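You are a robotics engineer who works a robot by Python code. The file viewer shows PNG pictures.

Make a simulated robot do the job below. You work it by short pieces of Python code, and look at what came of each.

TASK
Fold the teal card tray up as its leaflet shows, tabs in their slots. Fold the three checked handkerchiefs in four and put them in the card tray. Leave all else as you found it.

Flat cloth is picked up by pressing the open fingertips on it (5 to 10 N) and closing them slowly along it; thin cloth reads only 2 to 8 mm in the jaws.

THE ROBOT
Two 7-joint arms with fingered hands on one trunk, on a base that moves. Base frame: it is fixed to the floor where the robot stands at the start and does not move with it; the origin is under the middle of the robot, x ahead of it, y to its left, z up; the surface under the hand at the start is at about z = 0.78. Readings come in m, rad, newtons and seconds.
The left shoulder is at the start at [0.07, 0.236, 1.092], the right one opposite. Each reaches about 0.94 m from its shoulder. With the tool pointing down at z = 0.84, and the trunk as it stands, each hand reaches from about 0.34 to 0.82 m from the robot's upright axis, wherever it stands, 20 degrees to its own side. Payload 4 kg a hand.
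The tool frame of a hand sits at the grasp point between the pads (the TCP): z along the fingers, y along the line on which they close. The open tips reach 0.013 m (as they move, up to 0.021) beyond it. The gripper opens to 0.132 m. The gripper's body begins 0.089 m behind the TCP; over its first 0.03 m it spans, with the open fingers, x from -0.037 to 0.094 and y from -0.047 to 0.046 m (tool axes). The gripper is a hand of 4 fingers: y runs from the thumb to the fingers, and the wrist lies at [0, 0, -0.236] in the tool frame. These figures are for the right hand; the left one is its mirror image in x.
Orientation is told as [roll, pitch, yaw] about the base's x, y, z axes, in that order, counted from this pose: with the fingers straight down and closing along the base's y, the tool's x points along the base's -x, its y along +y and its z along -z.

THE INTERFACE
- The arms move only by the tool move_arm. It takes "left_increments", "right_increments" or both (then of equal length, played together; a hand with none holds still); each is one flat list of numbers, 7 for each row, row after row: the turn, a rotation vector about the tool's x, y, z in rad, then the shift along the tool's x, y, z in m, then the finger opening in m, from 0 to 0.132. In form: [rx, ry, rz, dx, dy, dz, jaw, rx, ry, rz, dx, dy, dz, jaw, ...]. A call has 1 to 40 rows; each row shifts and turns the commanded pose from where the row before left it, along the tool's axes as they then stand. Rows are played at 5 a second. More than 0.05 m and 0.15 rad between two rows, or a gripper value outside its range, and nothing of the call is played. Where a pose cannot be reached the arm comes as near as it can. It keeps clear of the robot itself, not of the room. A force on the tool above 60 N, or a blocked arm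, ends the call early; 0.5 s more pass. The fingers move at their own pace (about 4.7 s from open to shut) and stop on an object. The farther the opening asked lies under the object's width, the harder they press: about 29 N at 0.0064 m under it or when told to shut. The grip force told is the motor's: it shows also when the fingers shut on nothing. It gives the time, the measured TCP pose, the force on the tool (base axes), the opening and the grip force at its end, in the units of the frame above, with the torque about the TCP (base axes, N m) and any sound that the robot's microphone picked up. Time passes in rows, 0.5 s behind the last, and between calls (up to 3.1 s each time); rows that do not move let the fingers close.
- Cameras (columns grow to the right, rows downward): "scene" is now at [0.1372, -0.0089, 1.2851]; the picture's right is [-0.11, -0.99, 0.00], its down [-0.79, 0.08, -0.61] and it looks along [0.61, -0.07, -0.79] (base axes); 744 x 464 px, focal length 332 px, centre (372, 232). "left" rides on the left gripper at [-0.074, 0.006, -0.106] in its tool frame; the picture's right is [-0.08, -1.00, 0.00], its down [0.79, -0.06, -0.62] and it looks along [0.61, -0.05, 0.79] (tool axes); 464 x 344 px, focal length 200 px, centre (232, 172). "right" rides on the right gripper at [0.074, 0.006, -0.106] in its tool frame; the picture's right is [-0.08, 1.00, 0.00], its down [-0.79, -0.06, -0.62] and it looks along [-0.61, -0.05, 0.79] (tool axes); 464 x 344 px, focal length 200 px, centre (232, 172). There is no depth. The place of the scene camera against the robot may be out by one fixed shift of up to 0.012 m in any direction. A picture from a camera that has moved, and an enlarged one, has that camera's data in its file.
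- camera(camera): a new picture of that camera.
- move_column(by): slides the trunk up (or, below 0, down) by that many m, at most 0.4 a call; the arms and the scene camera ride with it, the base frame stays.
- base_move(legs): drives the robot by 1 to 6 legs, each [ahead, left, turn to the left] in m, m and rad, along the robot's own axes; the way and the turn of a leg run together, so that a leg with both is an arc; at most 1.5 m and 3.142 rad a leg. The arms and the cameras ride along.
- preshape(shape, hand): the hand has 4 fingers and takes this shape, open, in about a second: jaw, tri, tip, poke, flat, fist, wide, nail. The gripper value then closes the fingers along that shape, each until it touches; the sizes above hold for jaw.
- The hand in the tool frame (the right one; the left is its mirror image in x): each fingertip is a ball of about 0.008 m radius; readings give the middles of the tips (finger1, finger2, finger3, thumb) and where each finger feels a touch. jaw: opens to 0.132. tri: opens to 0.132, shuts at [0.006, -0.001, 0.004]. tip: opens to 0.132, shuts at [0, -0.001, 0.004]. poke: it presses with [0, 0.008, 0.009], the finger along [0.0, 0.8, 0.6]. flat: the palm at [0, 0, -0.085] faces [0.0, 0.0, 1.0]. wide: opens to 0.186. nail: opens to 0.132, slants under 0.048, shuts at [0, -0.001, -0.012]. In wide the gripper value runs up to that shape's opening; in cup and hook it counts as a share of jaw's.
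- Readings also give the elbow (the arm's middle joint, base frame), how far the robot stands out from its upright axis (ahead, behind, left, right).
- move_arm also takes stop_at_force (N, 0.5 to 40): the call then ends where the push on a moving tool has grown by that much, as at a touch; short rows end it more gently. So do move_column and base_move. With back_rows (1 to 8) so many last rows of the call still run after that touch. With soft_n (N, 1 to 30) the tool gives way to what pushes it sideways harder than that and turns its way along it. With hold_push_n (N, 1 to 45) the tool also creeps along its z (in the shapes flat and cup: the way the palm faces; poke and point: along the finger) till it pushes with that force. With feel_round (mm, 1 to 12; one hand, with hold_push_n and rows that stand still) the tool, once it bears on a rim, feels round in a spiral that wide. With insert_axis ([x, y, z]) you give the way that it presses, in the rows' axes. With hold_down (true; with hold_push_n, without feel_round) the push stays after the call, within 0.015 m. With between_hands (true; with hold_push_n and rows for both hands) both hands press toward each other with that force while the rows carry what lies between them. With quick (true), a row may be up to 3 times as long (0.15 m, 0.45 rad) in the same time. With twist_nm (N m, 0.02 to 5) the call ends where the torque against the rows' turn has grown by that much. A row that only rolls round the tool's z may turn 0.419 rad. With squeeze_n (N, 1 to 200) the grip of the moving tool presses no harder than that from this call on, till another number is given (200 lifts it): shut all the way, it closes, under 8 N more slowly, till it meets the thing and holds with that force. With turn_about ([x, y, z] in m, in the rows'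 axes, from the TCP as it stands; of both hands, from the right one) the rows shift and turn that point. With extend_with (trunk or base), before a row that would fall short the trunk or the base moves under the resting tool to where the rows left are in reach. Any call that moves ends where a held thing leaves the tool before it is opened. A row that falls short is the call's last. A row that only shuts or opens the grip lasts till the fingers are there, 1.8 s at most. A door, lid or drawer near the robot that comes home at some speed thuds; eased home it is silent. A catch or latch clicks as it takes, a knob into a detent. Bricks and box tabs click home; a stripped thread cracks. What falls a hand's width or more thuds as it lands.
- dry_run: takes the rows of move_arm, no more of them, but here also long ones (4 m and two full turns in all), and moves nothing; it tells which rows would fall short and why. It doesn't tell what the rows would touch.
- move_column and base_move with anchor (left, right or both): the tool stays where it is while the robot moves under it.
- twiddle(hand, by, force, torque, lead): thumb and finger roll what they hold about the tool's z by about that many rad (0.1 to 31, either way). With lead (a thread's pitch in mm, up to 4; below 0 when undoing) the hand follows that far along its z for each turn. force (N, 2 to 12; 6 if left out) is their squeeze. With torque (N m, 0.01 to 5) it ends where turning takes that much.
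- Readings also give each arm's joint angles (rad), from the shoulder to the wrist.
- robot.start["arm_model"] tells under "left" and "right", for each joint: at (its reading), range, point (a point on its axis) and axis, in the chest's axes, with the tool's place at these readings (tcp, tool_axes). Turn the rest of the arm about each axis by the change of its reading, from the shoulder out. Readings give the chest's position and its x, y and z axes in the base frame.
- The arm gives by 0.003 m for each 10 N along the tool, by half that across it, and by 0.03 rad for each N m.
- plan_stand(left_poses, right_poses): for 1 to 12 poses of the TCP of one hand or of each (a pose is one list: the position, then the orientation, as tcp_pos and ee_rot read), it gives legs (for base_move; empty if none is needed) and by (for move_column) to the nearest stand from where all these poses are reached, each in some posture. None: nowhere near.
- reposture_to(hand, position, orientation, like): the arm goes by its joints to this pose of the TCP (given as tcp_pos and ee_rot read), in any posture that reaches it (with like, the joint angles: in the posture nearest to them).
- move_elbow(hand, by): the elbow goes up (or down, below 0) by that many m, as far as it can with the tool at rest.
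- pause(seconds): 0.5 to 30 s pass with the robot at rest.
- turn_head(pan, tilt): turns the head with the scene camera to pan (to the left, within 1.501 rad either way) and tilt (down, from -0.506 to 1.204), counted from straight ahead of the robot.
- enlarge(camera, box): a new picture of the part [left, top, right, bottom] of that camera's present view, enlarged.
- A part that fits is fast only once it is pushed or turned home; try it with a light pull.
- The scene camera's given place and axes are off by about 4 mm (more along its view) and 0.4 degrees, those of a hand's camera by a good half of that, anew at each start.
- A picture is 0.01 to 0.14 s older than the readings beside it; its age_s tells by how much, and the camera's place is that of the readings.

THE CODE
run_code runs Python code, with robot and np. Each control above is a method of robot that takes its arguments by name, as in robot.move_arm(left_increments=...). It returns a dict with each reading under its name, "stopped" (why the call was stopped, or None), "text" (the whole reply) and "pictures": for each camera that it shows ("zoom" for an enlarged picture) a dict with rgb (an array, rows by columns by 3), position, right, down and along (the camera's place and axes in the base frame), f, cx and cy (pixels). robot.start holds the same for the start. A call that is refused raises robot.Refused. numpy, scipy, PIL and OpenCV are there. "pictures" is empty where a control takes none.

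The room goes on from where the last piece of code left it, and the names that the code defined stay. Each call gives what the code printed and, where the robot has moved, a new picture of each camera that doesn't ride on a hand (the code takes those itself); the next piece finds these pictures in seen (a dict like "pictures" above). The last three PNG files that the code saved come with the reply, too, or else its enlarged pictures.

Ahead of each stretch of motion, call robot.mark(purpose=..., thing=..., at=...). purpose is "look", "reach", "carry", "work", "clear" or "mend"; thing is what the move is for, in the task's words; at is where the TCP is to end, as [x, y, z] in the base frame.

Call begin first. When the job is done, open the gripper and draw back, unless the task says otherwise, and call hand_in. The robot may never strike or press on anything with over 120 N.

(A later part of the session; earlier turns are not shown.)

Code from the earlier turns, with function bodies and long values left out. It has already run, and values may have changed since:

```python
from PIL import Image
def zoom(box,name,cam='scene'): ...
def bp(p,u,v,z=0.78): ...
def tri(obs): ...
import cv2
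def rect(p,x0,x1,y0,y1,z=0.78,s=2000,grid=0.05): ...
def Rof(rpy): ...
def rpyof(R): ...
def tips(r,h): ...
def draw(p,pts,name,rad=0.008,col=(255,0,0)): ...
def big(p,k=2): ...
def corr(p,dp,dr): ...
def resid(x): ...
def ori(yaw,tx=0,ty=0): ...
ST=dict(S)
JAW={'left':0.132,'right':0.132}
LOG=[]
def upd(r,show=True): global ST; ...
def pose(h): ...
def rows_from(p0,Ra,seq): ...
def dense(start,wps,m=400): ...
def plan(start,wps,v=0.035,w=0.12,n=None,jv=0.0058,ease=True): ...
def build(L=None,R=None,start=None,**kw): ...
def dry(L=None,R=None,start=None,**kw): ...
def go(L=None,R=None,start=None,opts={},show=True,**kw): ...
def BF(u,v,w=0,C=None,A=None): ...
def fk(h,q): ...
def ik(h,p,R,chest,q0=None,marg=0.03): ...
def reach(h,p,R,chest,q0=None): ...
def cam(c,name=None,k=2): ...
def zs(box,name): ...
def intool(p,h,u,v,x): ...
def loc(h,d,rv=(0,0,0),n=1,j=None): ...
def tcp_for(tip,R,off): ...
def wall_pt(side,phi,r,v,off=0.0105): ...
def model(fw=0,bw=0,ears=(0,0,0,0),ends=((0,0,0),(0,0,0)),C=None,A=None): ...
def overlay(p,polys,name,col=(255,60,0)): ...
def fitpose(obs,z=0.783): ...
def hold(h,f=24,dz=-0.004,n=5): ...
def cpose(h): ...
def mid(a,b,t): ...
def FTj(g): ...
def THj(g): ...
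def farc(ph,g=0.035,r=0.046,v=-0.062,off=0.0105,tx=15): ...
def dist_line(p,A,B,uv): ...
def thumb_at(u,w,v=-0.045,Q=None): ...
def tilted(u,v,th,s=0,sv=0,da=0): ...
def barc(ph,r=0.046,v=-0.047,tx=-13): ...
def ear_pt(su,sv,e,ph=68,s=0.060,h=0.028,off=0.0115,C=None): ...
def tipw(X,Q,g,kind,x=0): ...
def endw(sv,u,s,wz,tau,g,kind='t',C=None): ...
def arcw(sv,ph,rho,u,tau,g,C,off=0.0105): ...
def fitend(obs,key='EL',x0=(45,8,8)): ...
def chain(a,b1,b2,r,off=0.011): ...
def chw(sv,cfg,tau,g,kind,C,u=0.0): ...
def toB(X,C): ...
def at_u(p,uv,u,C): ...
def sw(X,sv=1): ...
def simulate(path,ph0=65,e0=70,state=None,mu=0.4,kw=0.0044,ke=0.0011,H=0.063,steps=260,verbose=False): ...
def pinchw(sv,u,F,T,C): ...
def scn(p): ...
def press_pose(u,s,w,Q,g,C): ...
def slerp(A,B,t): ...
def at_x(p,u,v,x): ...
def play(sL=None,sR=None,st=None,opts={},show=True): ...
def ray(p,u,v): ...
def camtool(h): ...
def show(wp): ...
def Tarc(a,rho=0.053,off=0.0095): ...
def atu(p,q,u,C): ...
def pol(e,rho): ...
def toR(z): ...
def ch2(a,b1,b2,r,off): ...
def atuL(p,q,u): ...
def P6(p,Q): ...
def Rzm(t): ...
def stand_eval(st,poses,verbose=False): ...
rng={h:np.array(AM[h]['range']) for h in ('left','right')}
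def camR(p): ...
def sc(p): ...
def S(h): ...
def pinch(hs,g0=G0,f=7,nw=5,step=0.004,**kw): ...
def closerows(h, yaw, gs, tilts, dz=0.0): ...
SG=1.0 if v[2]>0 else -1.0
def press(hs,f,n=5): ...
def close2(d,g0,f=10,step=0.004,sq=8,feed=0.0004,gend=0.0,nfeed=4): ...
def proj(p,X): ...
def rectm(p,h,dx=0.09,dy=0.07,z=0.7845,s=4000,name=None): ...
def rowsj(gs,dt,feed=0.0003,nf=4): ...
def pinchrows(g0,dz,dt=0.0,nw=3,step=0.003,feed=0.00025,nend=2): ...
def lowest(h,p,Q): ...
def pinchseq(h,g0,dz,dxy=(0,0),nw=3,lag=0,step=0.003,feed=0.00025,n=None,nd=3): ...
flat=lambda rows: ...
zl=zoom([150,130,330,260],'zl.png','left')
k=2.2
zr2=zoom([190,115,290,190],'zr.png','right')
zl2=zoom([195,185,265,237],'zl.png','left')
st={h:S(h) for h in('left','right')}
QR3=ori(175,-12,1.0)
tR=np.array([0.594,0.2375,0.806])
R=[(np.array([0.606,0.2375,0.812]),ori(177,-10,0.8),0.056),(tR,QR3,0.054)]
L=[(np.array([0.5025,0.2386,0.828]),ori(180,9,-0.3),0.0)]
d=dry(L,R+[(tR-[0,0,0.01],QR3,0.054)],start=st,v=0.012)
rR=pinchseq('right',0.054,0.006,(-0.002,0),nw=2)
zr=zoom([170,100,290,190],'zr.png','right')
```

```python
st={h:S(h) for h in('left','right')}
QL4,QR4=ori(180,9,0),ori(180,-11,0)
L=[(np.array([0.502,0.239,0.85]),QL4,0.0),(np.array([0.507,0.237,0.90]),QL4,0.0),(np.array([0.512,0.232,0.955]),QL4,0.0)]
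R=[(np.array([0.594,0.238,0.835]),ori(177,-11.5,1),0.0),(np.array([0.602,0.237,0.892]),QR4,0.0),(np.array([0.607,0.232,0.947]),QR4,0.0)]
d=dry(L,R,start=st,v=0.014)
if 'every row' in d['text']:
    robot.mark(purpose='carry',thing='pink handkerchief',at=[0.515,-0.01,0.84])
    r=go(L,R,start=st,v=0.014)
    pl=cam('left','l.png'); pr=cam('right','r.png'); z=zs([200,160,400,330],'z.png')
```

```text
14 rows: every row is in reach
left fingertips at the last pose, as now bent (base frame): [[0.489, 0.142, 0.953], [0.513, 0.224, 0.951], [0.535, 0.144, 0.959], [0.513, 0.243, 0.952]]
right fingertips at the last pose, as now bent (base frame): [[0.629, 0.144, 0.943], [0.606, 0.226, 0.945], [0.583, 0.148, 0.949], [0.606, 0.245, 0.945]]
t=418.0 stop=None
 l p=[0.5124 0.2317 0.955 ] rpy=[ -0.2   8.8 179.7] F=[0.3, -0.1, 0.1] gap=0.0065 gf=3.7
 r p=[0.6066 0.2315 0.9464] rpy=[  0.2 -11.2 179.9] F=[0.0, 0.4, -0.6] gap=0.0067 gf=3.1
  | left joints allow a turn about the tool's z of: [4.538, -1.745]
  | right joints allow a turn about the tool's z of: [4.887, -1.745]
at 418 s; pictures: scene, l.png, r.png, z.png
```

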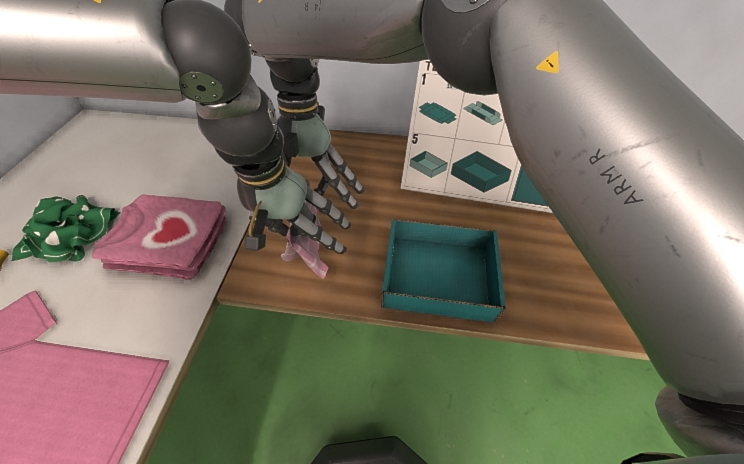

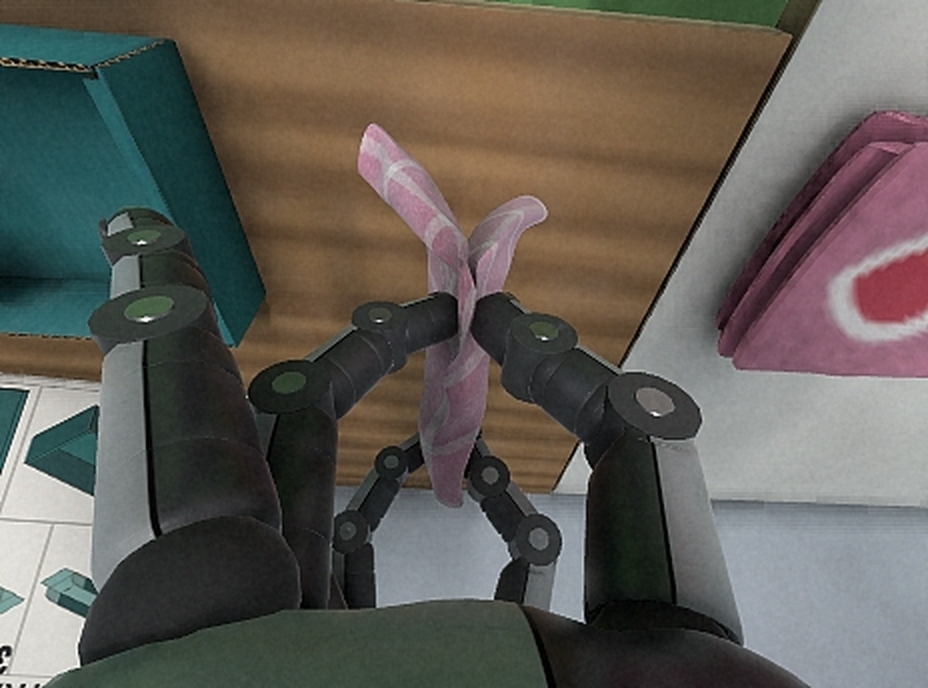

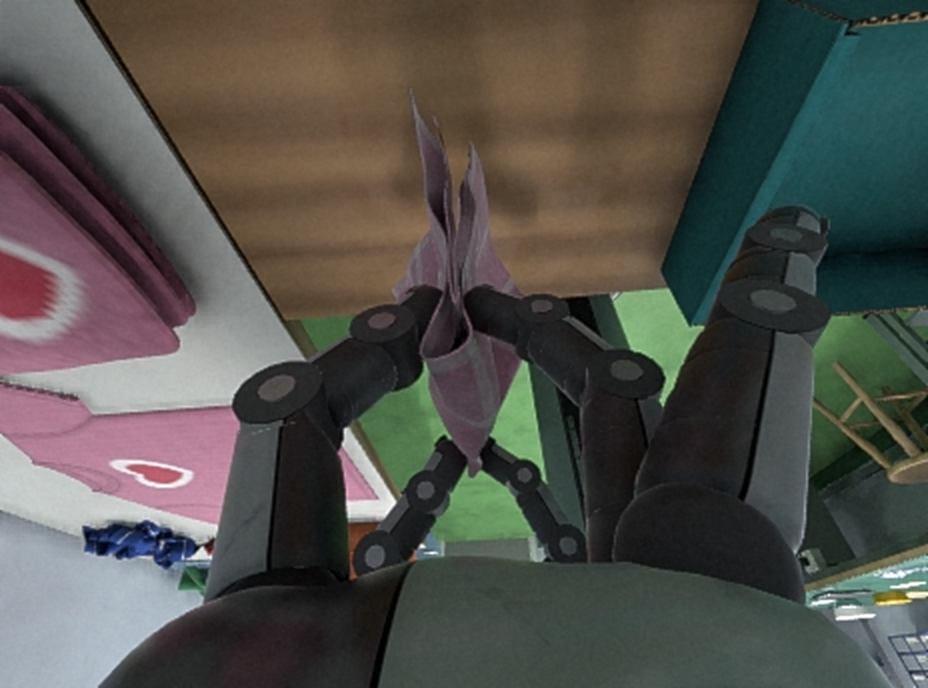

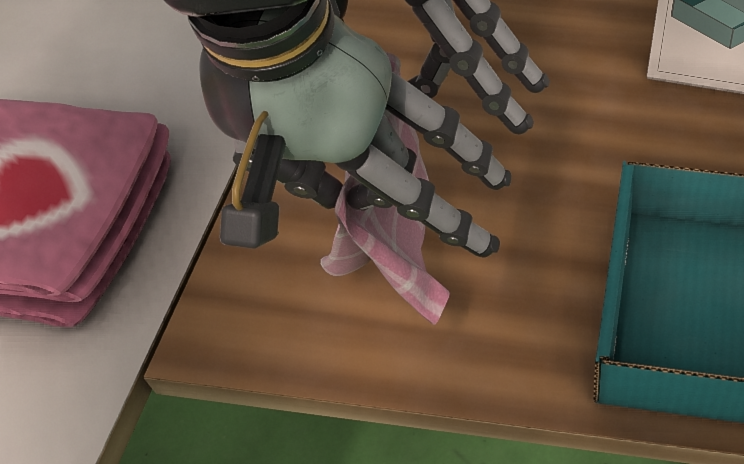

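```python
for nm,a,b in [('E',(375,125),(438,322)),('E2',(360,165),(449,293)),('W',(546,210),(325,270))]:
    X,res=tri([(pl,*a),(z,*b)]); print(nm,X.round(4),np.round(res,4))
for uv in [(412,90),(436,120),(471,143)]:
    o,d=ray(pr,*uv); 
    for xx in (0.60,0.62,0.64): print(uv,(o+d*(xx-o[0])/d[0]).round(3),end=' ')
    print()
zl=zoom([150,40,310,160],'zl.png','left'); Image.fromarray(cv2.resize(zl['rgb'],None,fx=2,fy=2,interpolation=cv2.INTER_CUBIC)).save('zl.png')
zr=zoom([140,35,320,170],'zr.png','right'); Image.fromarray(cv2.resize(zr['rgb'],None,fx=2,fy=2,interpolation=cv2.INTER_CUBIC)).save('zr.png')
z2=zs([265,205,355,290],'z.png')
print(ST['robot x, y, heading'],ST['chest position'],ST['left_joint angles'],ST['right_joint angles'])
```

```text
E [0.4953 0.1853 0.8399] [0.0002 0.0002]
E2 [0.5088 0.1794 0.8562] [0.001 0.001]
W [0.539  0.2826 0.8213] [0.003 0.003]
(412, 90) [0.6   0.267 0.699] (412, 90) [0.62  0.258 0.767] (412, 90) [0.64  0.25  0.835] 
(436, 120) [0.6   0.247 0.76 ] (436, 120) [0.62  0.243 0.816] (436, 120) [0.64  0.238 0.872] 
(471, 143) [0.6   0.226 0.799] (471, 143) [0.62  0.226 0.847] (471, 143) [0.64  0.226 0.895] 
[0.0514, 0.0289, 0.258] [0.0567, 0.0311, 1.1947] [2.021, 0.436, -1.89, 1.995, -1.25, 0.169, 1.283] [1.948, -0.237, -2.264, 0.899, -1.199, 0.953, -1.745]
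at 418 s; pictures: zl.png, zr.png, z.png
```

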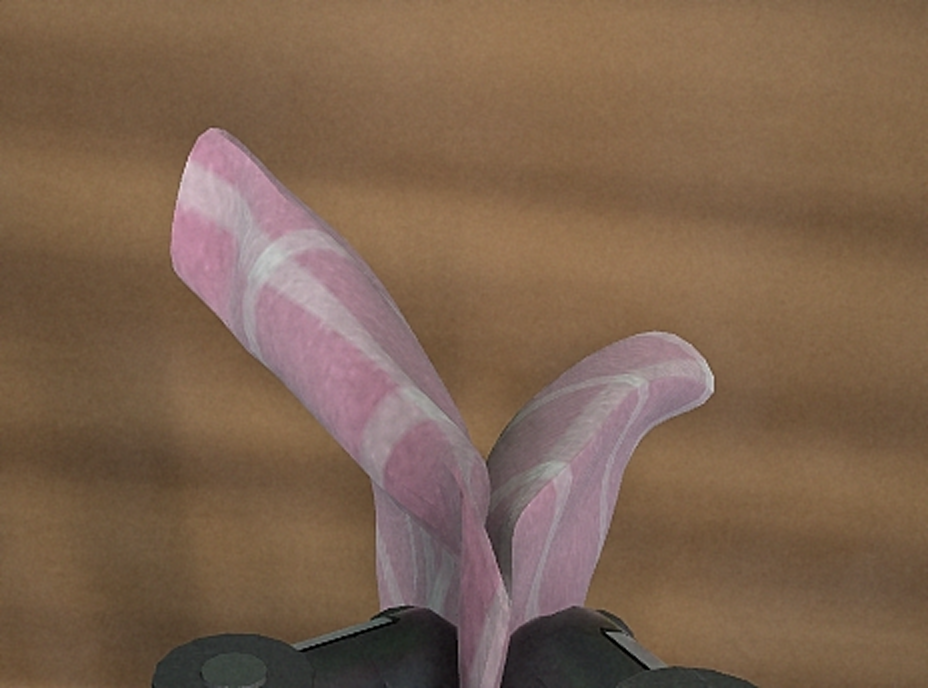

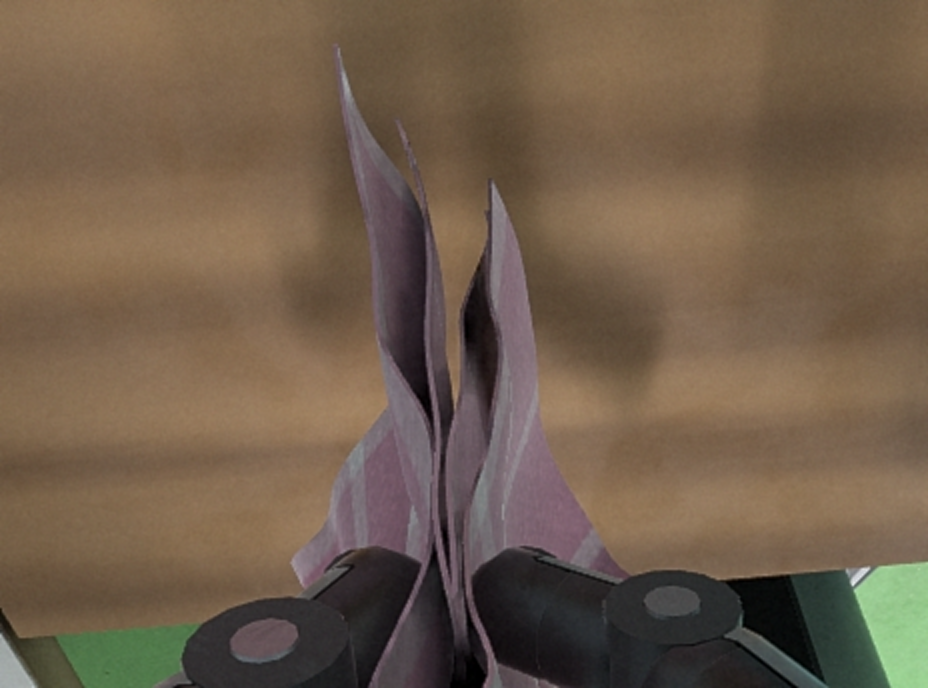

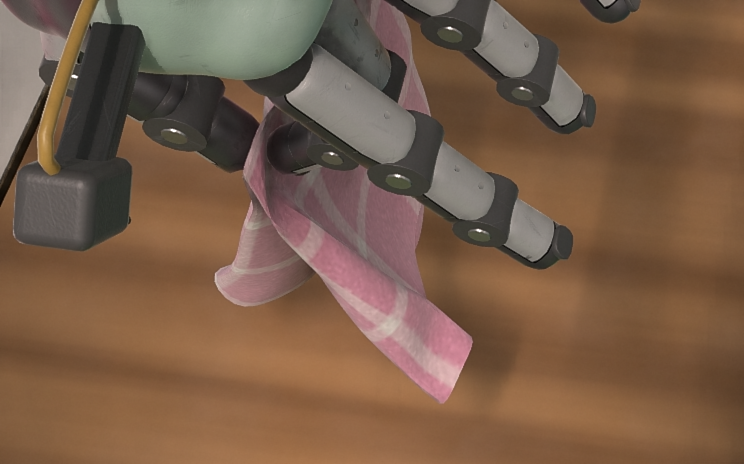

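```python
def tool_pt(p,h,u,v,xt):
    o,d=ray(p,u,v); P,R=pose(h); o=R.T@(o-P); d=R.T@d
    return o+d*(xt-o[0])/d[0]
for nm,uv in [('th dist',(382,321)),('th mid',(276,388)),('f2 dist',(541,306)),('f2 mid',(628,371))]:
    print(nm,tool_pt(pr,'right',*uv,0.010).round(4))
for nm,uv in [('sp dist',(770,236)),('sp mid',(768,303))]:
    print(nm,tool_pt(pr,'right',*uv,0.033).round(4))
def pair(y,z,tilt,xl=0.519,xr=0.614,dz=0.008):
    return P6([xl,y,z+dz/2],ori(180,9,-tilt)),P6([xr,y,z-dz/2],ori(180,-11,-tilt))
path=[pair(-0.20,1.0,0),pair(-0.14,0.93,5),pair(-0.07,0.875,12),pair(0.0,0.835,20),pair(0.02,0.90,10)]
poses={'left':[p[0] for p in path],'right':[p[1] for p in path]}
for th in (5,15,25):
    for by in (-0.32,-0.28,-0.24,-0.20,-0.16):
        for bx in (0.05,):
            print(th,by,bx,stand_eval((bx,by,th,1.195),{'left':poses['left']}),stand_eval((bx,by,th,1.195),{'right':poses['right']}))
```

```text
th dist [ 0.01   -0.0227 -0.0122]
th mid [ 0.01   -0.0441 -0.0377]
f2 dist [ 0.01    0.0227 -0.0097]
f2 mid [ 0.01    0.038  -0.0386]
sp dist [ 0.033   0.0694 -0.0228]
sp mid [ 0.033   0.0544 -0.0482]
5 -0.32 0.05 (0.0, 0.117) (1.3613, 0.03)
5 -0.28 0.05 (0.0, 0.16) (1.1687, 0.03)
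5 -0.24 0.05 (0.0, 0.203) (0.9818, 0.03)
5 -0.2 0.05 (0.0, 0.244) (0.8006, 0.03)
5 -0.16 0.05 (0.0, 0.283) (0.6259, 0.03)
15 -0.32 0.05 (0.0, 0.237) (1.011, 0.03)
15 -0.28 0.05 (0.0, 0.272) (0.8227, 0.03)
15 -0.24 0.05 (0.0, 0.306) (0.6395, 0.03)
15 -0.2 0.05 (0.0, 0.286) (0.4613, 0.03)
15 -0.16 0.05 (0.0, 0.18) (0.2886, 0.03)
25 -0.32 0.05 (0.0, 0.331) (0.6504, 0.03)
25 -0.28 0.05 (0.0, 0.296) (0.4829, 0.03)
25 -0.24 0.05 (0.0, 0.2) (0.3283, 0.03)
25 -0.2 0.05 (0.0, 0.099) (0.182, 0.03)
25 -0.16 0.05 (0.0465, 0.03) (0.0464, 0.03)
at 418 s; pictures: none, as the robot has not moved
```

```python
def stand_eval2(st,h,PP,q0=None,verbose=False):
    x,y,th,cz=st; Rb=Rzm(np.radians(th)); worst=9; errs=0; wj=-1
    q0=np.array(ST[h+'_joint angles']) if q0 is None else np.array(q0)
    for X in PP:
        p=Rb.T@(np.array(X[:3])-np.array([x,y,0])); Q=Rb.T@Rof(X[3:])
        q,e=reach(h,p,Q,np.array([0.005,0,cz]),q0); q0=q
        m=np.minimum(q-rng[h][:,0],rng[h][:,1]-q)
        if verbose: print('  ',h,np.round(X[:3],3),round(float(e),4),q.round(2),m.min().round(2),m.argmin())
        if m.min()<worst: worst=m.min(); wj=int(m.argmin())
        errs=max(errs,e)
    return round(float(errs),4),round(float(worst),3),wj
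print(stand_eval2((0.0514,0.0289,14.8,1.195),'right',[P6(*pose('right'))],verbose=True),ST['right_joint angles'])
for th in (5,15,25):
    for by in (-0.28,-0.24,-0.20,-0.16,-0.12):
        print(th,by,stand_eval2((0.05,by,th,1.195),'left',poses['left']),stand_eval2((0.05,by,th,1.195),'right',poses['right']))
```

```text
right [0.607 0.232 0.946] 0.0 [ 1.93 -0.26 -2.3   0.86 -1.19  0.98 -1.75] 0.14 1
(0.0, 0.141, 1) [1.948, -0.237, -2.264, 0.899, -1.199, 0.953, -1.745]
5 -0.28 (0.0, 0.14, 4) (1.1537, 0.03, 1)
5 -0.24 (0.0, 0.138, 4) (0.9661, 0.03, 1)
5 -0.2 (0.0, 0.135, 4) (0.7841, 0.03, 1)
5 -0.16 (0.0, 0.13, 4) (0.6088, 0.03, 1)
5 -0.12 (0.0, 0.125, 4) (0.4403, 0.03, 1)
15 -0.28 (0.0, 0.17, 4) (0.8055, 0.03, 1)
15 -0.24 (0.0, 0.166, 4) (0.6223, 0.03, 1)
15 -0.2 (0.0, 0.162, 4) (0.4438, 0.03, 1)
15 -0.16 (0.0, 0.158, 4) (0.2702, 0.03, 1)
15 -0.12 (0.0, 0.085, 1) (0.107, 0.03, 2)
25 -0.28 (0.0, 0.202, 4) (0.4606, 0.03, 1)
25 -0.24 (0.0, 0.199, 4) (0.3049, 0.03, 2)
25 -0.2 (0.0, 0.112, 1) (0.1585, 0.03, 2)
25 -0.16 (0.0456, 0.03, 1) (0.0237, 0.03, 2)
25 -0.12 (0.2424, 0.03, 1) (0.0, 0.036, 2)
at 418 s; pictures: none, as the robot has not moved
```

```python
path=[pair(-0.19,0.995,15),pair(-0.14,0.93,18),pair(-0.07,0.875,18),pair(-0.002,0.838,18),pair(0.015,0.90,8)]
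poses={'left':[p[0] for p in path],'right':[p[1] for p in path]}
for cz in (1.195,1.28):
  for th in (5,15,25):
    for by in (-0.20,-0.16,-0.12,-0.08,-0.04,0.0):
        a=stand_eval2((0.05,by,th,cz),'left',poses['left']); b=stand_eval2((0.05,by,th,cz),'right',poses['right'])
        if a[0]<0.05 and b[0]<0.05: print(cz,th,by,a,b)
```

```text
1.195 5 0.0 (0.0, 0.207, 1) (0.0, 0.046, 2)
1.195 15 -0.12 (0.0, 0.334, 4) (0.0493, 0.03, 1)
1.195 15 -0.08 (0.0, 0.236, 1) (0.0001, 0.068, 2)
1.195 15 -0.04 (0.0, 0.121, 1) (0.0, 0.031, 2)
1.195 25 -0.16 (0.0, 0.254, 1) (0.0, 0.03, 2)
1.195 25 -0.12 (0.0, 0.148, 1) (0.0, 0.051, 2)
1.195 25 -0.08 (0.0, 0.037, 1) (0.0, 0.03, 2)
1.28 5 0.0 (0.0, 0.189, 1) (0.0, 0.03, 2)
1.28 15 -0.08 (0.0, 0.215, 1) (0.0001, 0.03, 2)
1.28 15 -0.04 (0.0, 0.1, 1) (0.0, 0.041, 2)
1.28 25 -0.16 (0.0, 0.232, 1) (0.0276, 0.03, 2)
1.28 25 -0.12 (0.0, 0.124, 1) (0.0, 0.03, 2)
1.28 25 -0.08 (0.0142, 0.03, 1) (0.0, 0.03, 2)
at 418 s; pictures: none, as the robot has not moved
```

```python
robot.mark(purpose='carry',thing='pink handkerchief',at=[0.519,-0.002,0.842])
th=ST['robot x, y, heading'][2]; dy=-0.09
r=upd(robot.base_move(legs=[[dy*np.sin(th),dy*np.cos(th),0.0]])); print(ST['robot x, y, heading'])
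st={h:S(h) for h in('left','right')}
def pairw(y,z,tilt,j=0.0,xl=0.519,xr=0.6135,dz=0.008,ll=9,lr=11):
    return (np.array([xl,y,z+dz/2]),ori(180,ll,-tilt),j),(np.array([xr,y,z-dz/2]),ori(180,-lr,-tilt),j)
W1=[pairw(0.125,0.995,2),pairw(0.06,1.01,5),pairw(-0.12,1.01,13),pairw(-0.195,1.0,16)]
W2=[pairw(-0.185,0.965,17),pairw(-0.14,0.915,18),pairw(-0.07,0.872,18),pairw(-0.002,0.838,18)]
d=dry([w[0] for w in W1+W2],[w[1] for w in W1+W2],start=st,v=0.025)
```

```text
t=420.1 stop=None
 l p=[0.5129 0.1416 0.9552] rpy=[ -0.1   9.2 179.8] F=[0.3, -0.2, 0.4] gap=0.0065 gf=3.8
 r p=[0.6074 0.1415 0.9462] rpy=[  0.1 -11.2 179.9] F=[-0.9, 0.5, -0.3] gap=0.0067 gf=4.0
[0.0508, -0.0634, 0.26]
28 rows: every row is in reach
left fingertips at the last pose, as now bent (base frame): [[0.494, -0.086, 0.868], [0.519, -0.01, 0.841], [0.539, -0.084, 0.873], [0.52, 0.008, 0.836]]
right fingertips at the last pose, as now bent (base frame): [[0.639, -0.089, 0.861], [0.612, -0.01, 0.833], [0.593, -0.085, 0.868], [0.612, 0.01, 0.828]]
at 420 s; pictures: scene
```

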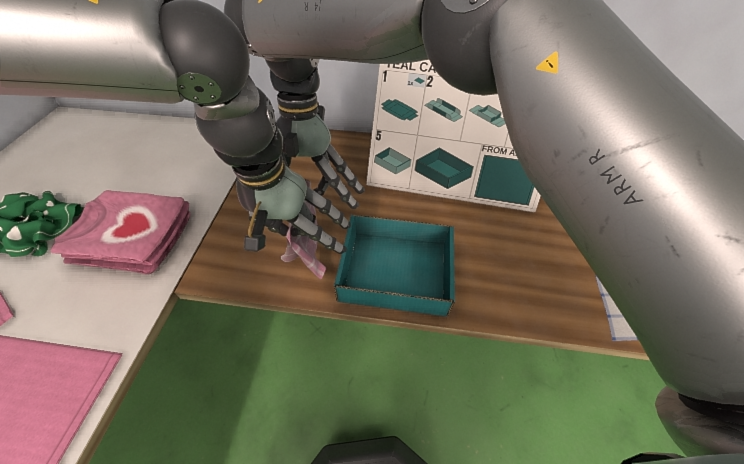

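```python
kw=dict(xl=0.516,xr=0.6105)
W1=[pairw(0.13,0.995,2,**kw),pairw(0.07,1.012,5,**kw),pairw(-0.12,1.012,13,**kw),pairw(-0.20,1.0,16,**kw)]
r=go([w[0] for w in W1],[w[1] for w in W1],start=st,v=0.022)
pl=cam('left','l.png'); pr=cam('right','r.png'); z=zs([320,170,540,330],'z.png')
```

```text
t=426.7 stop=None
 l p=[ 0.516  -0.1991  1.0039] rpy=[  15.8    8.8 -178.6] F=[0.2, -0.1, 0.3] gap=0.0065 gf=3.6
 r p=[ 0.6103 -0.1993  0.997 ] rpy=[ 16.1 -11.  178.7] F=[0.0, 0.3, -0.5] gap=0.0067 gf=3.7
  | left joints allow a turn about the tool's z of: [2.269, -1.571]
  | right joints allow a turn about the tool's z of: [4.887, -1.047]
at 427 s; pictures: scene, l.png, r.png, z.png
```

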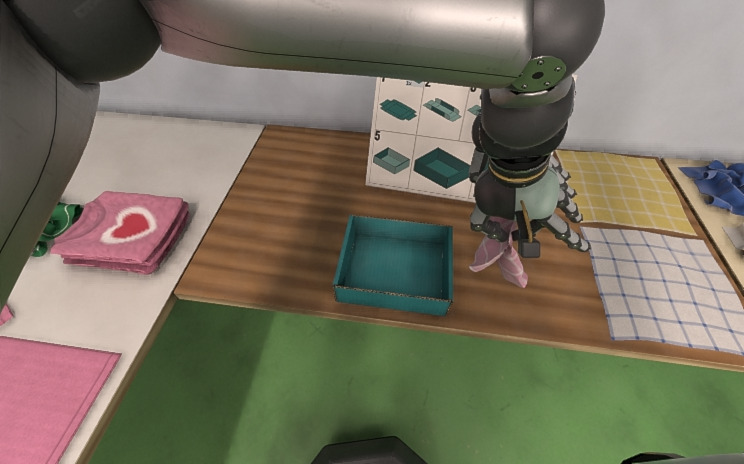

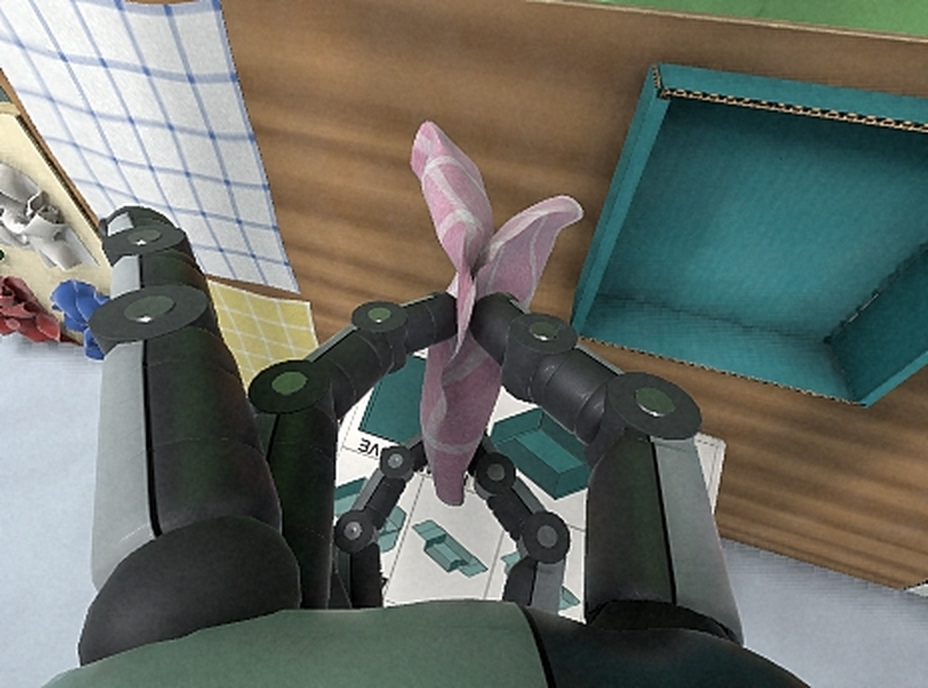

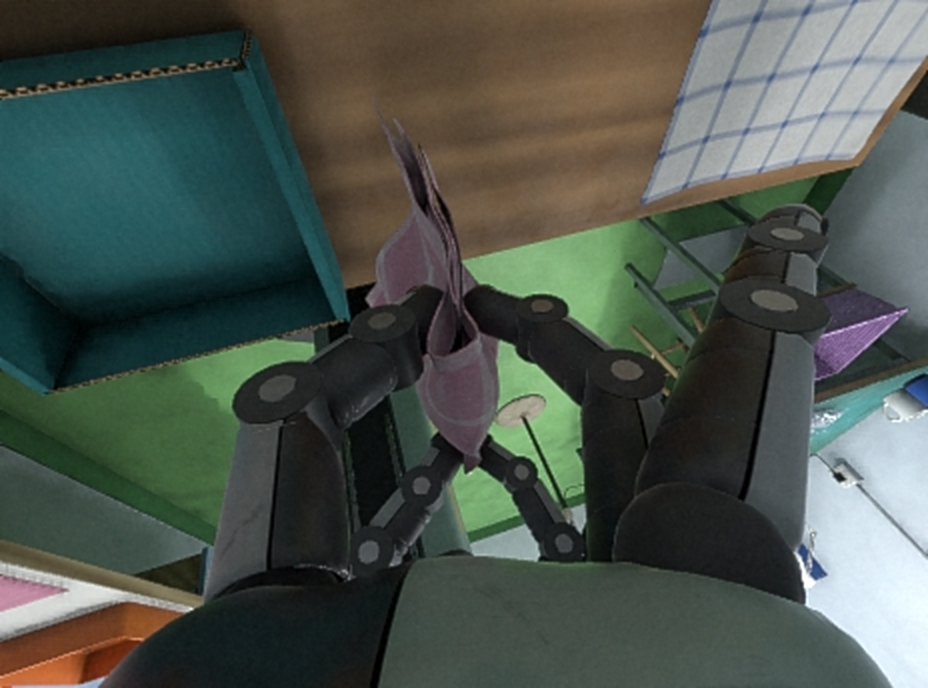

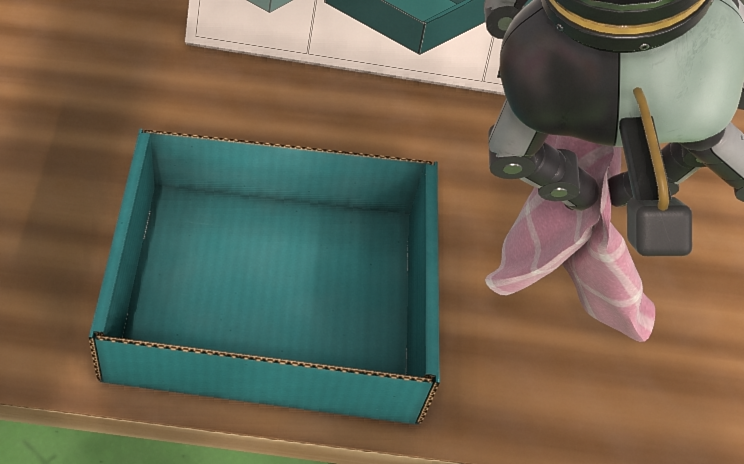

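```python
for uv in [(92,335),(437,380),(140,130),(437,162)]: print(bp(z,*uv,0.848).round(4))
for uv in [(655,66),(575,340),(865,404)]: print('L',bp(pl,*uv,0.849).round(4))
for uv in [(247,32),(345,318),(52,392)]: print('R',bp(pr,*uv,0.850).round(4))
print(tri([(pl,583,213),(z,486,284),(pr,367,298)]))
print(tri([(pl,428,122),(z,646,341)]))
```

```text
[0.4792 0.0713 0.848 ]
[ 0.481  -0.1443  0.848 ]
[0.6514 0.074  0.848 ]
[ 0.6542 -0.1435  0.848 ]
L [ 0.4713 -0.1529  0.849 ]
L [ 0.6583 -0.1426  0.849 ]
L [0.6528 0.0668 0.849 ]
R [ 0.6648 -0.1479  0.85  ]
R [ 0.4902 -0.1434  0.85  ]
R [0.4848 0.0603 0.85  ]
(array([ 0.5327, -0.1668,  0.8833]), [np.float64(0.0009695690184687803), np.float64(0.0006351125510599087), np.float64(0.0011253083772599477)])
(array([ 0.4928, -0.2485,  0.9059]), [np.float64(0.0008133527033086219), np.float64(0.0008133527033085936)])
at 427 s; pictures: none, as the robot has not moved
```

```python
st={h:S(h) for h in('left','right')}
W2=[pairw(-0.198,0.955,16,**kw),pairw(-0.18,0.925,16,**kw),pairw(-0.14,0.905,16,**kw),pairw(-0.065,0.868,16,**kw),pairw(-0.02,0.836,15,**kw)]
d=dry([w[0] for w in W2],[w[1] for w in W2],start=st,v=0.013)
if 'every row' in d['text']:
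    r=go([w[0] for w in W2],[w[1] for w in W2],start=st,v=0.013)
    pl=cam('left','l.png'); pr=cam('right','r.png'); z=zs([300,170,520,330],'z.png')
```

```text
23 rows: every row is in reach
left fingertips at the last pose, as now bent (base frame): [[0.492, -0.107, 0.861], [0.517, -0.03, 0.837], [0.537, -0.105, 0.867], [0.518, -0.011, 0.833]]
right fingertips at the last pose, as now bent (base frame): [[0.637, -0.109, 0.854], [0.611, -0.028, 0.829], [0.591, -0.105, 0.86], [0.611, -0.01, 0.825]]
t=432.9 stop=None
 l p=[ 0.517  -0.0212  0.8386] rpy=[  15.2    9.2 -178.7] F=[0.2, -0.2, 0.5] gap=0.0065 gf=3.6
 r p=[ 0.6119 -0.0205  0.8311] rpy=[ 15.4 -10.6 178.2] F=[-0.2, 0.4, -0.5] gap=0.0067 gf=3.5
  | left joints allow a turn about the tool's z of: [4.712, -1.745]
  | right joints allow a turn about the tool's z of: [4.887, -1.396]
at 433 s; pictures: scene, l.png, r.png, z.png
```

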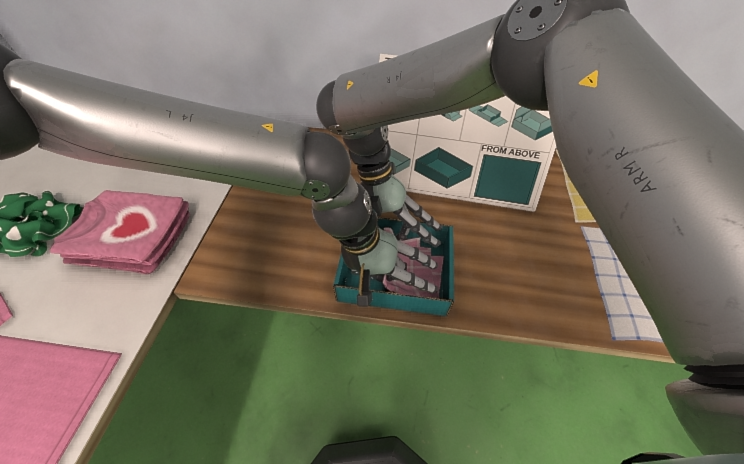

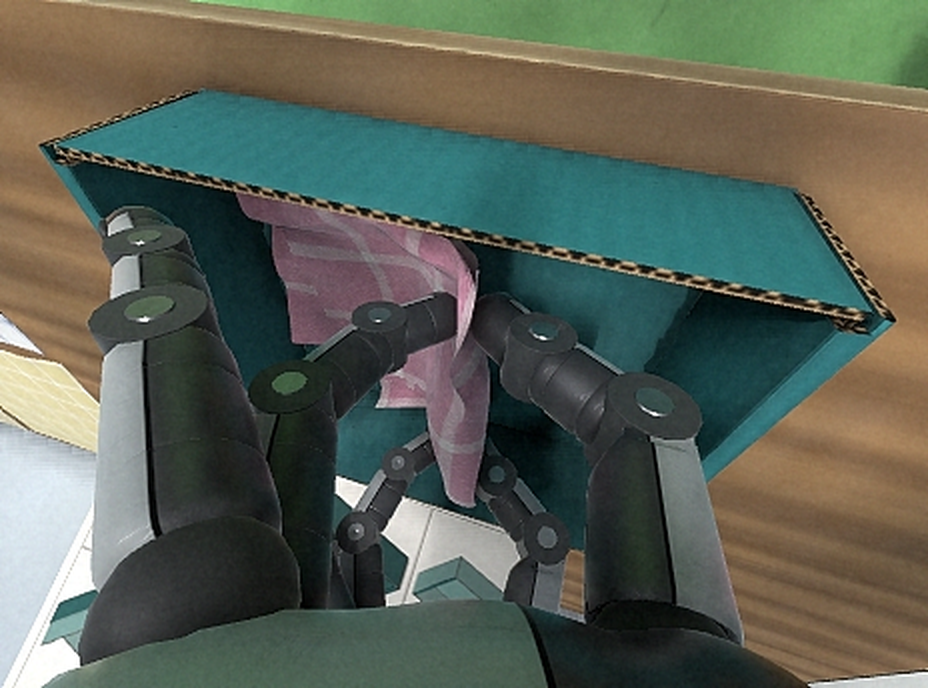

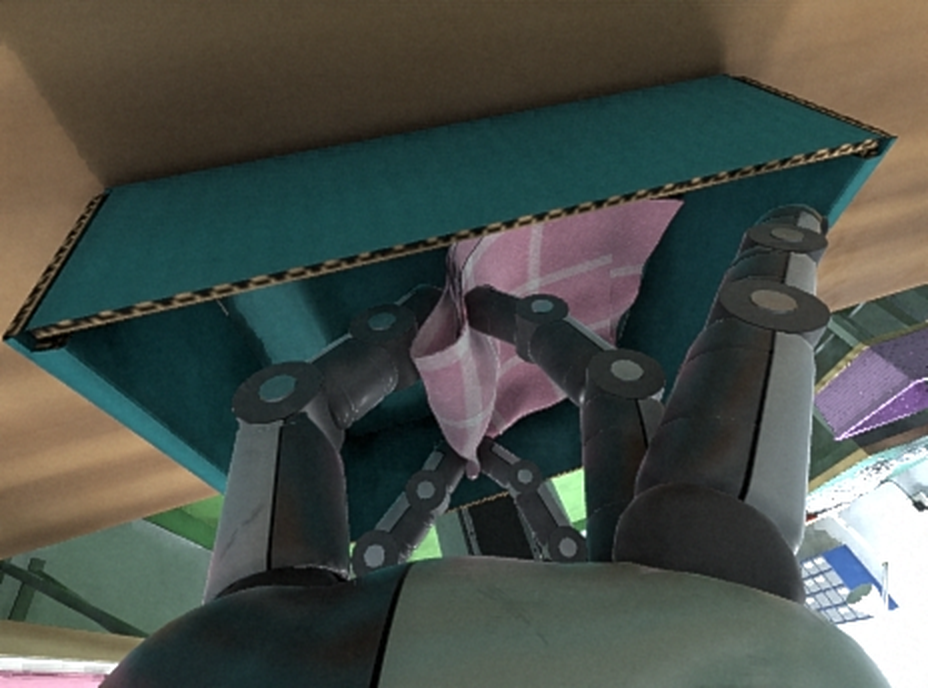

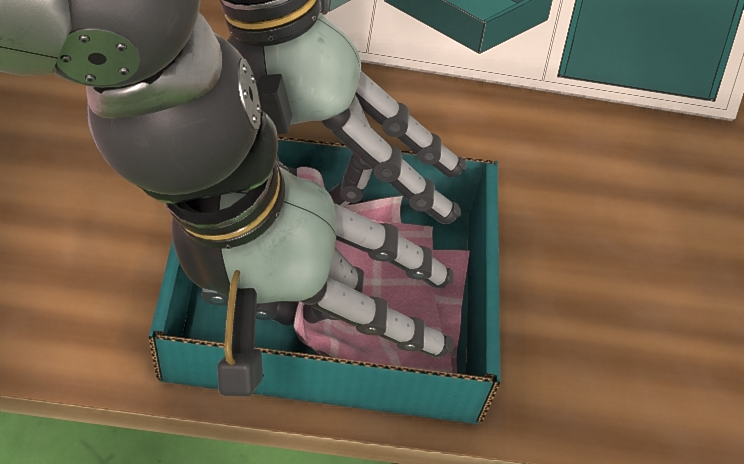

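```python
z2=zs([385,220,465,305],'z.png')
Image.fromarray(rect(z,0.47,0.68,-0.16,0.08,z=0.79,s=3500,grid=0.02)).save('rect.png')
for uv in [(400,197),(432,227),(468,251),(462,300),(455,370)]: print(uv,bp(z,*uv,0.79).round(3))
print(tri([(pr,684,200),(z,468,251)]))
```

```text
(400, 197) [ 0.656 -0.08   0.79 ]
(432, 227) [ 0.631 -0.106  0.79 ]
(468, 251) [ 0.613 -0.134  0.79 ]
(462, 300) [ 0.57 -0.13  0.79]
(455, 370) [ 0.514 -0.127  0.79 ]
(array([ 0.6108, -0.1317,  0.7916]), [np.float64(0.0018287065976130953), np.float64(0.0018287065976130604)])
at 433 s; pictures: z.png, rect.png
```

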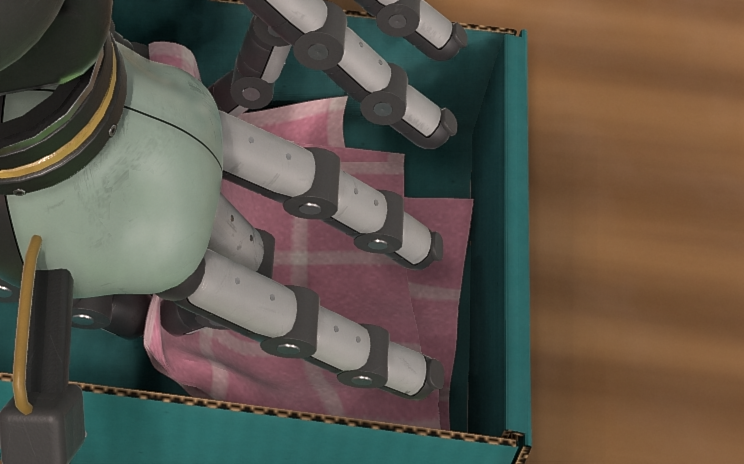

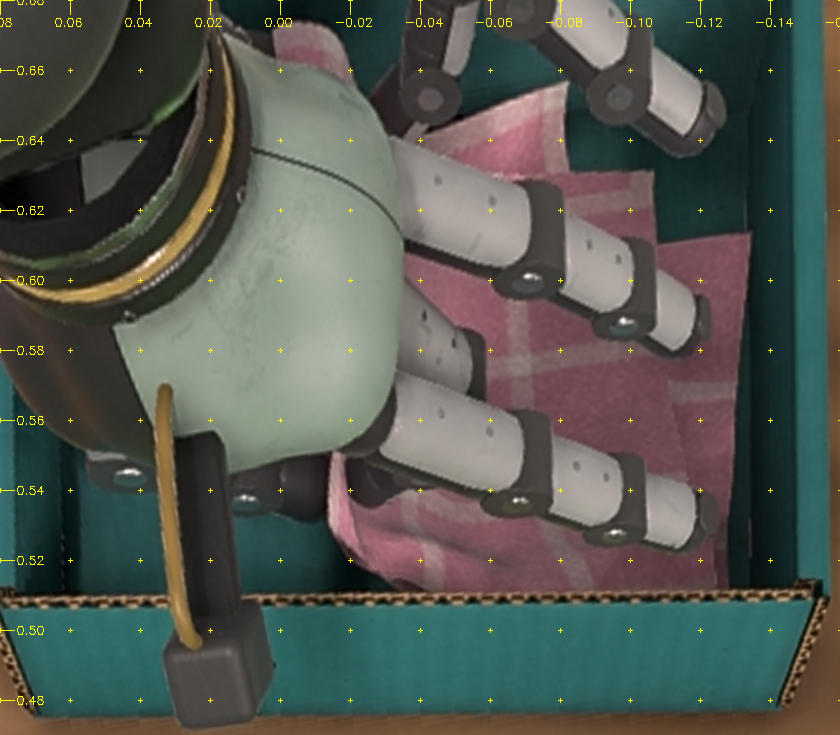

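```python
def campose(l,h):
    P=np.array(l[h+'_tcp_pos']);R=Rof(l[h+'_ee_rot'])
    p0=pr if h=='right' else pl
    P0,R0=pose(h)
    q=dict(p0); q['position']=P+R@(R0.T@(np.array(p0['position'])-P0))
    for k_ in('right','down','along'): q[k_]=R@(R0.T@np.array(p0[k_]))
    return q
l414=[l for l in LOG if abs(l['time']-414.0)<0.05][0]
q=campose(l414,'right'); ql=campose(l414,'left')
g=np.array([0.5916,0.242,0.79])
for nm,uv in [('a',(196,226)),('d',(205,268)),('c',(818,284))]:
    X=bp(q,*uv,0.787); print(nm,X.round(3),(X-g).round(3),np.linalg.norm(X-g).round(3))
for nm,uv in [('E',(160,98)),('W',(712,270)),('a',(557,425))]:
    X=bp(ql,*uv,0.79); print(nm,X.round(3))
l418=[l for l in LOG if abs(l['time']-418.0)<0.05][0]; l427=[l for l in LOG if abs(l['time']-426.7)<0.05][0]
zl=zoom([100,80,260,220],'zl.png','left'); Image.fromarray(cv2.resize(zl['rgb'],None,fx=2,fy=2,interpolation=cv2.INTER_CUBIC)).save('zl.png')
zr=zoom([190,85,360,225],'zr.png','right'); Image.fromarray(cv2.resize(zr['rgb'],None,fx=2,fy=2,interpolation=cv2.INTER_CUBIC)).save('zr.png')
```

```text
a [0.632 0.307 0.787] [ 0.041  0.065 -0.003] 0.077
d [0.618 0.315 0.787] [ 0.027  0.073 -0.003] 0.078
c [0.582 0.126 0.787] [-0.009 -0.116 -0.003] 0.116
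E [0.457 0.144 0.79 ]
W [0.501 0.335 0.79 ]
a [0.62  0.303 0.79 ]
at 433 s; pictures: zl.png, zr.png
```

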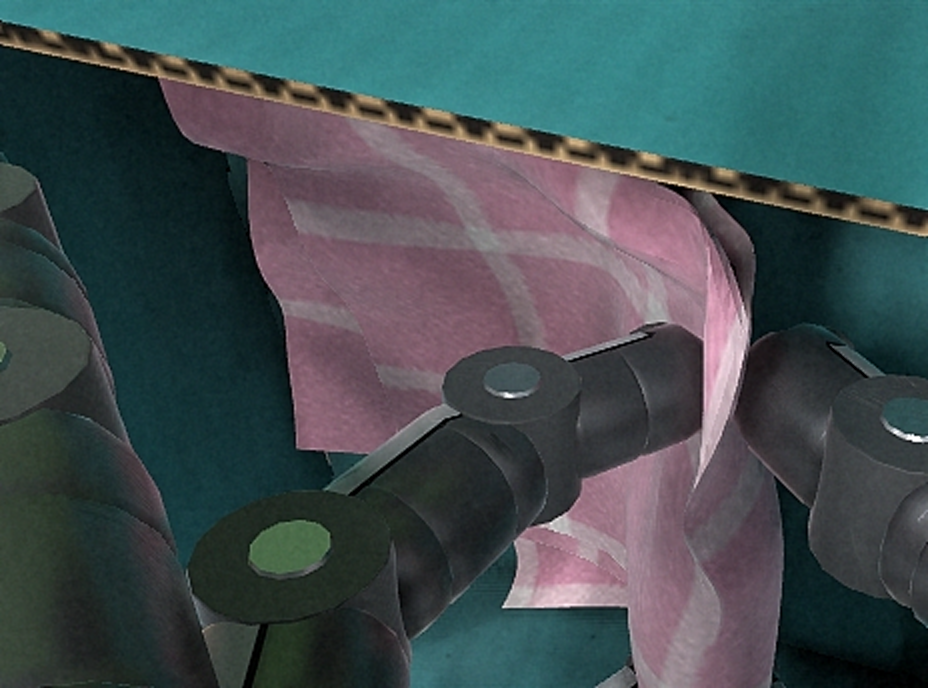

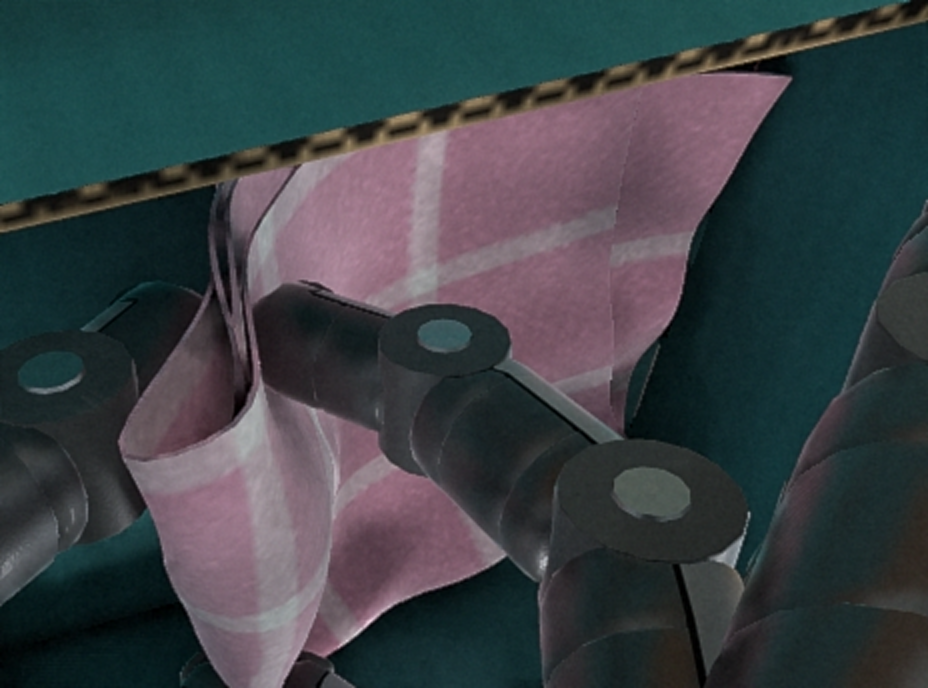

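```python
st={h:S(h) for h in('left','right')}
W3=[pairw(-0.013,0.833,15,0.0,**kw),pairw(-0.012,0.833,13,0.015,**kw),pairw(-0.007,0.840,8,0.035,**kw),pairw(0.008,0.862,5,0.04,**kw),pairw(0.012,0.895,2,0.04,**kw)]
L=[w[0] for w in W3]+[(np.array([0.47,0.07,0.95]),ori(170,9,0),0.04)]
R=[w[1] for w in W3]+[(np.array([0.615,0.0,0.915]),ori(180,-9,0),0.04)]
d=dry(L,R,start=st,v=0.014)
if 'every row' in d['text']:
    robot.mark(purpose='clear',thing='pink handkerchief',at=[0.615,0.0,0.915])
    r=go([w[0] for w in W3],[w[1] for w in W3],start=st,v=0.014)
    pl=cam('left','l.png'); pr=cam('right','r.png'); z=zs([300,170,520,330],'z.png')
```

```text
20 rows: every row is in reach
left fingertips at the last pose, as now bent (base frame): [[0.432, -0.013, 0.946], [0.47, 0.063, 0.946], [0.477, -0.02, 0.952], [0.473, 0.081, 0.947]]
right fingertips at the last pose, as now bent (base frame): [[0.638, -0.092, 0.914], [0.614, -0.007, 0.911], [0.593, -0.089, 0.92], [0.614, 0.012, 0.912]]
t=436.0 stop=None
 l p=[0.5162 0.0116 0.8995] rpy=[  2.2   8.6 179.8] F=[0.4, -0.3, 0.3] gap=0.0393 gf=0.2
 r p=[0.6104 0.0108 0.8918] rpy=[  1.7 -11.3 180. ] F=[-0.2, 0.4, -0.4] gap=0.0386 gf=0.1
  | left joints allow a turn about the tool's z of: [4.712, -1.571]
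  | right joints allow a turn about the tool's z of: [4.887, -1.571]
at 436 s; pictures: scene, l.png, r.png, z.png
```

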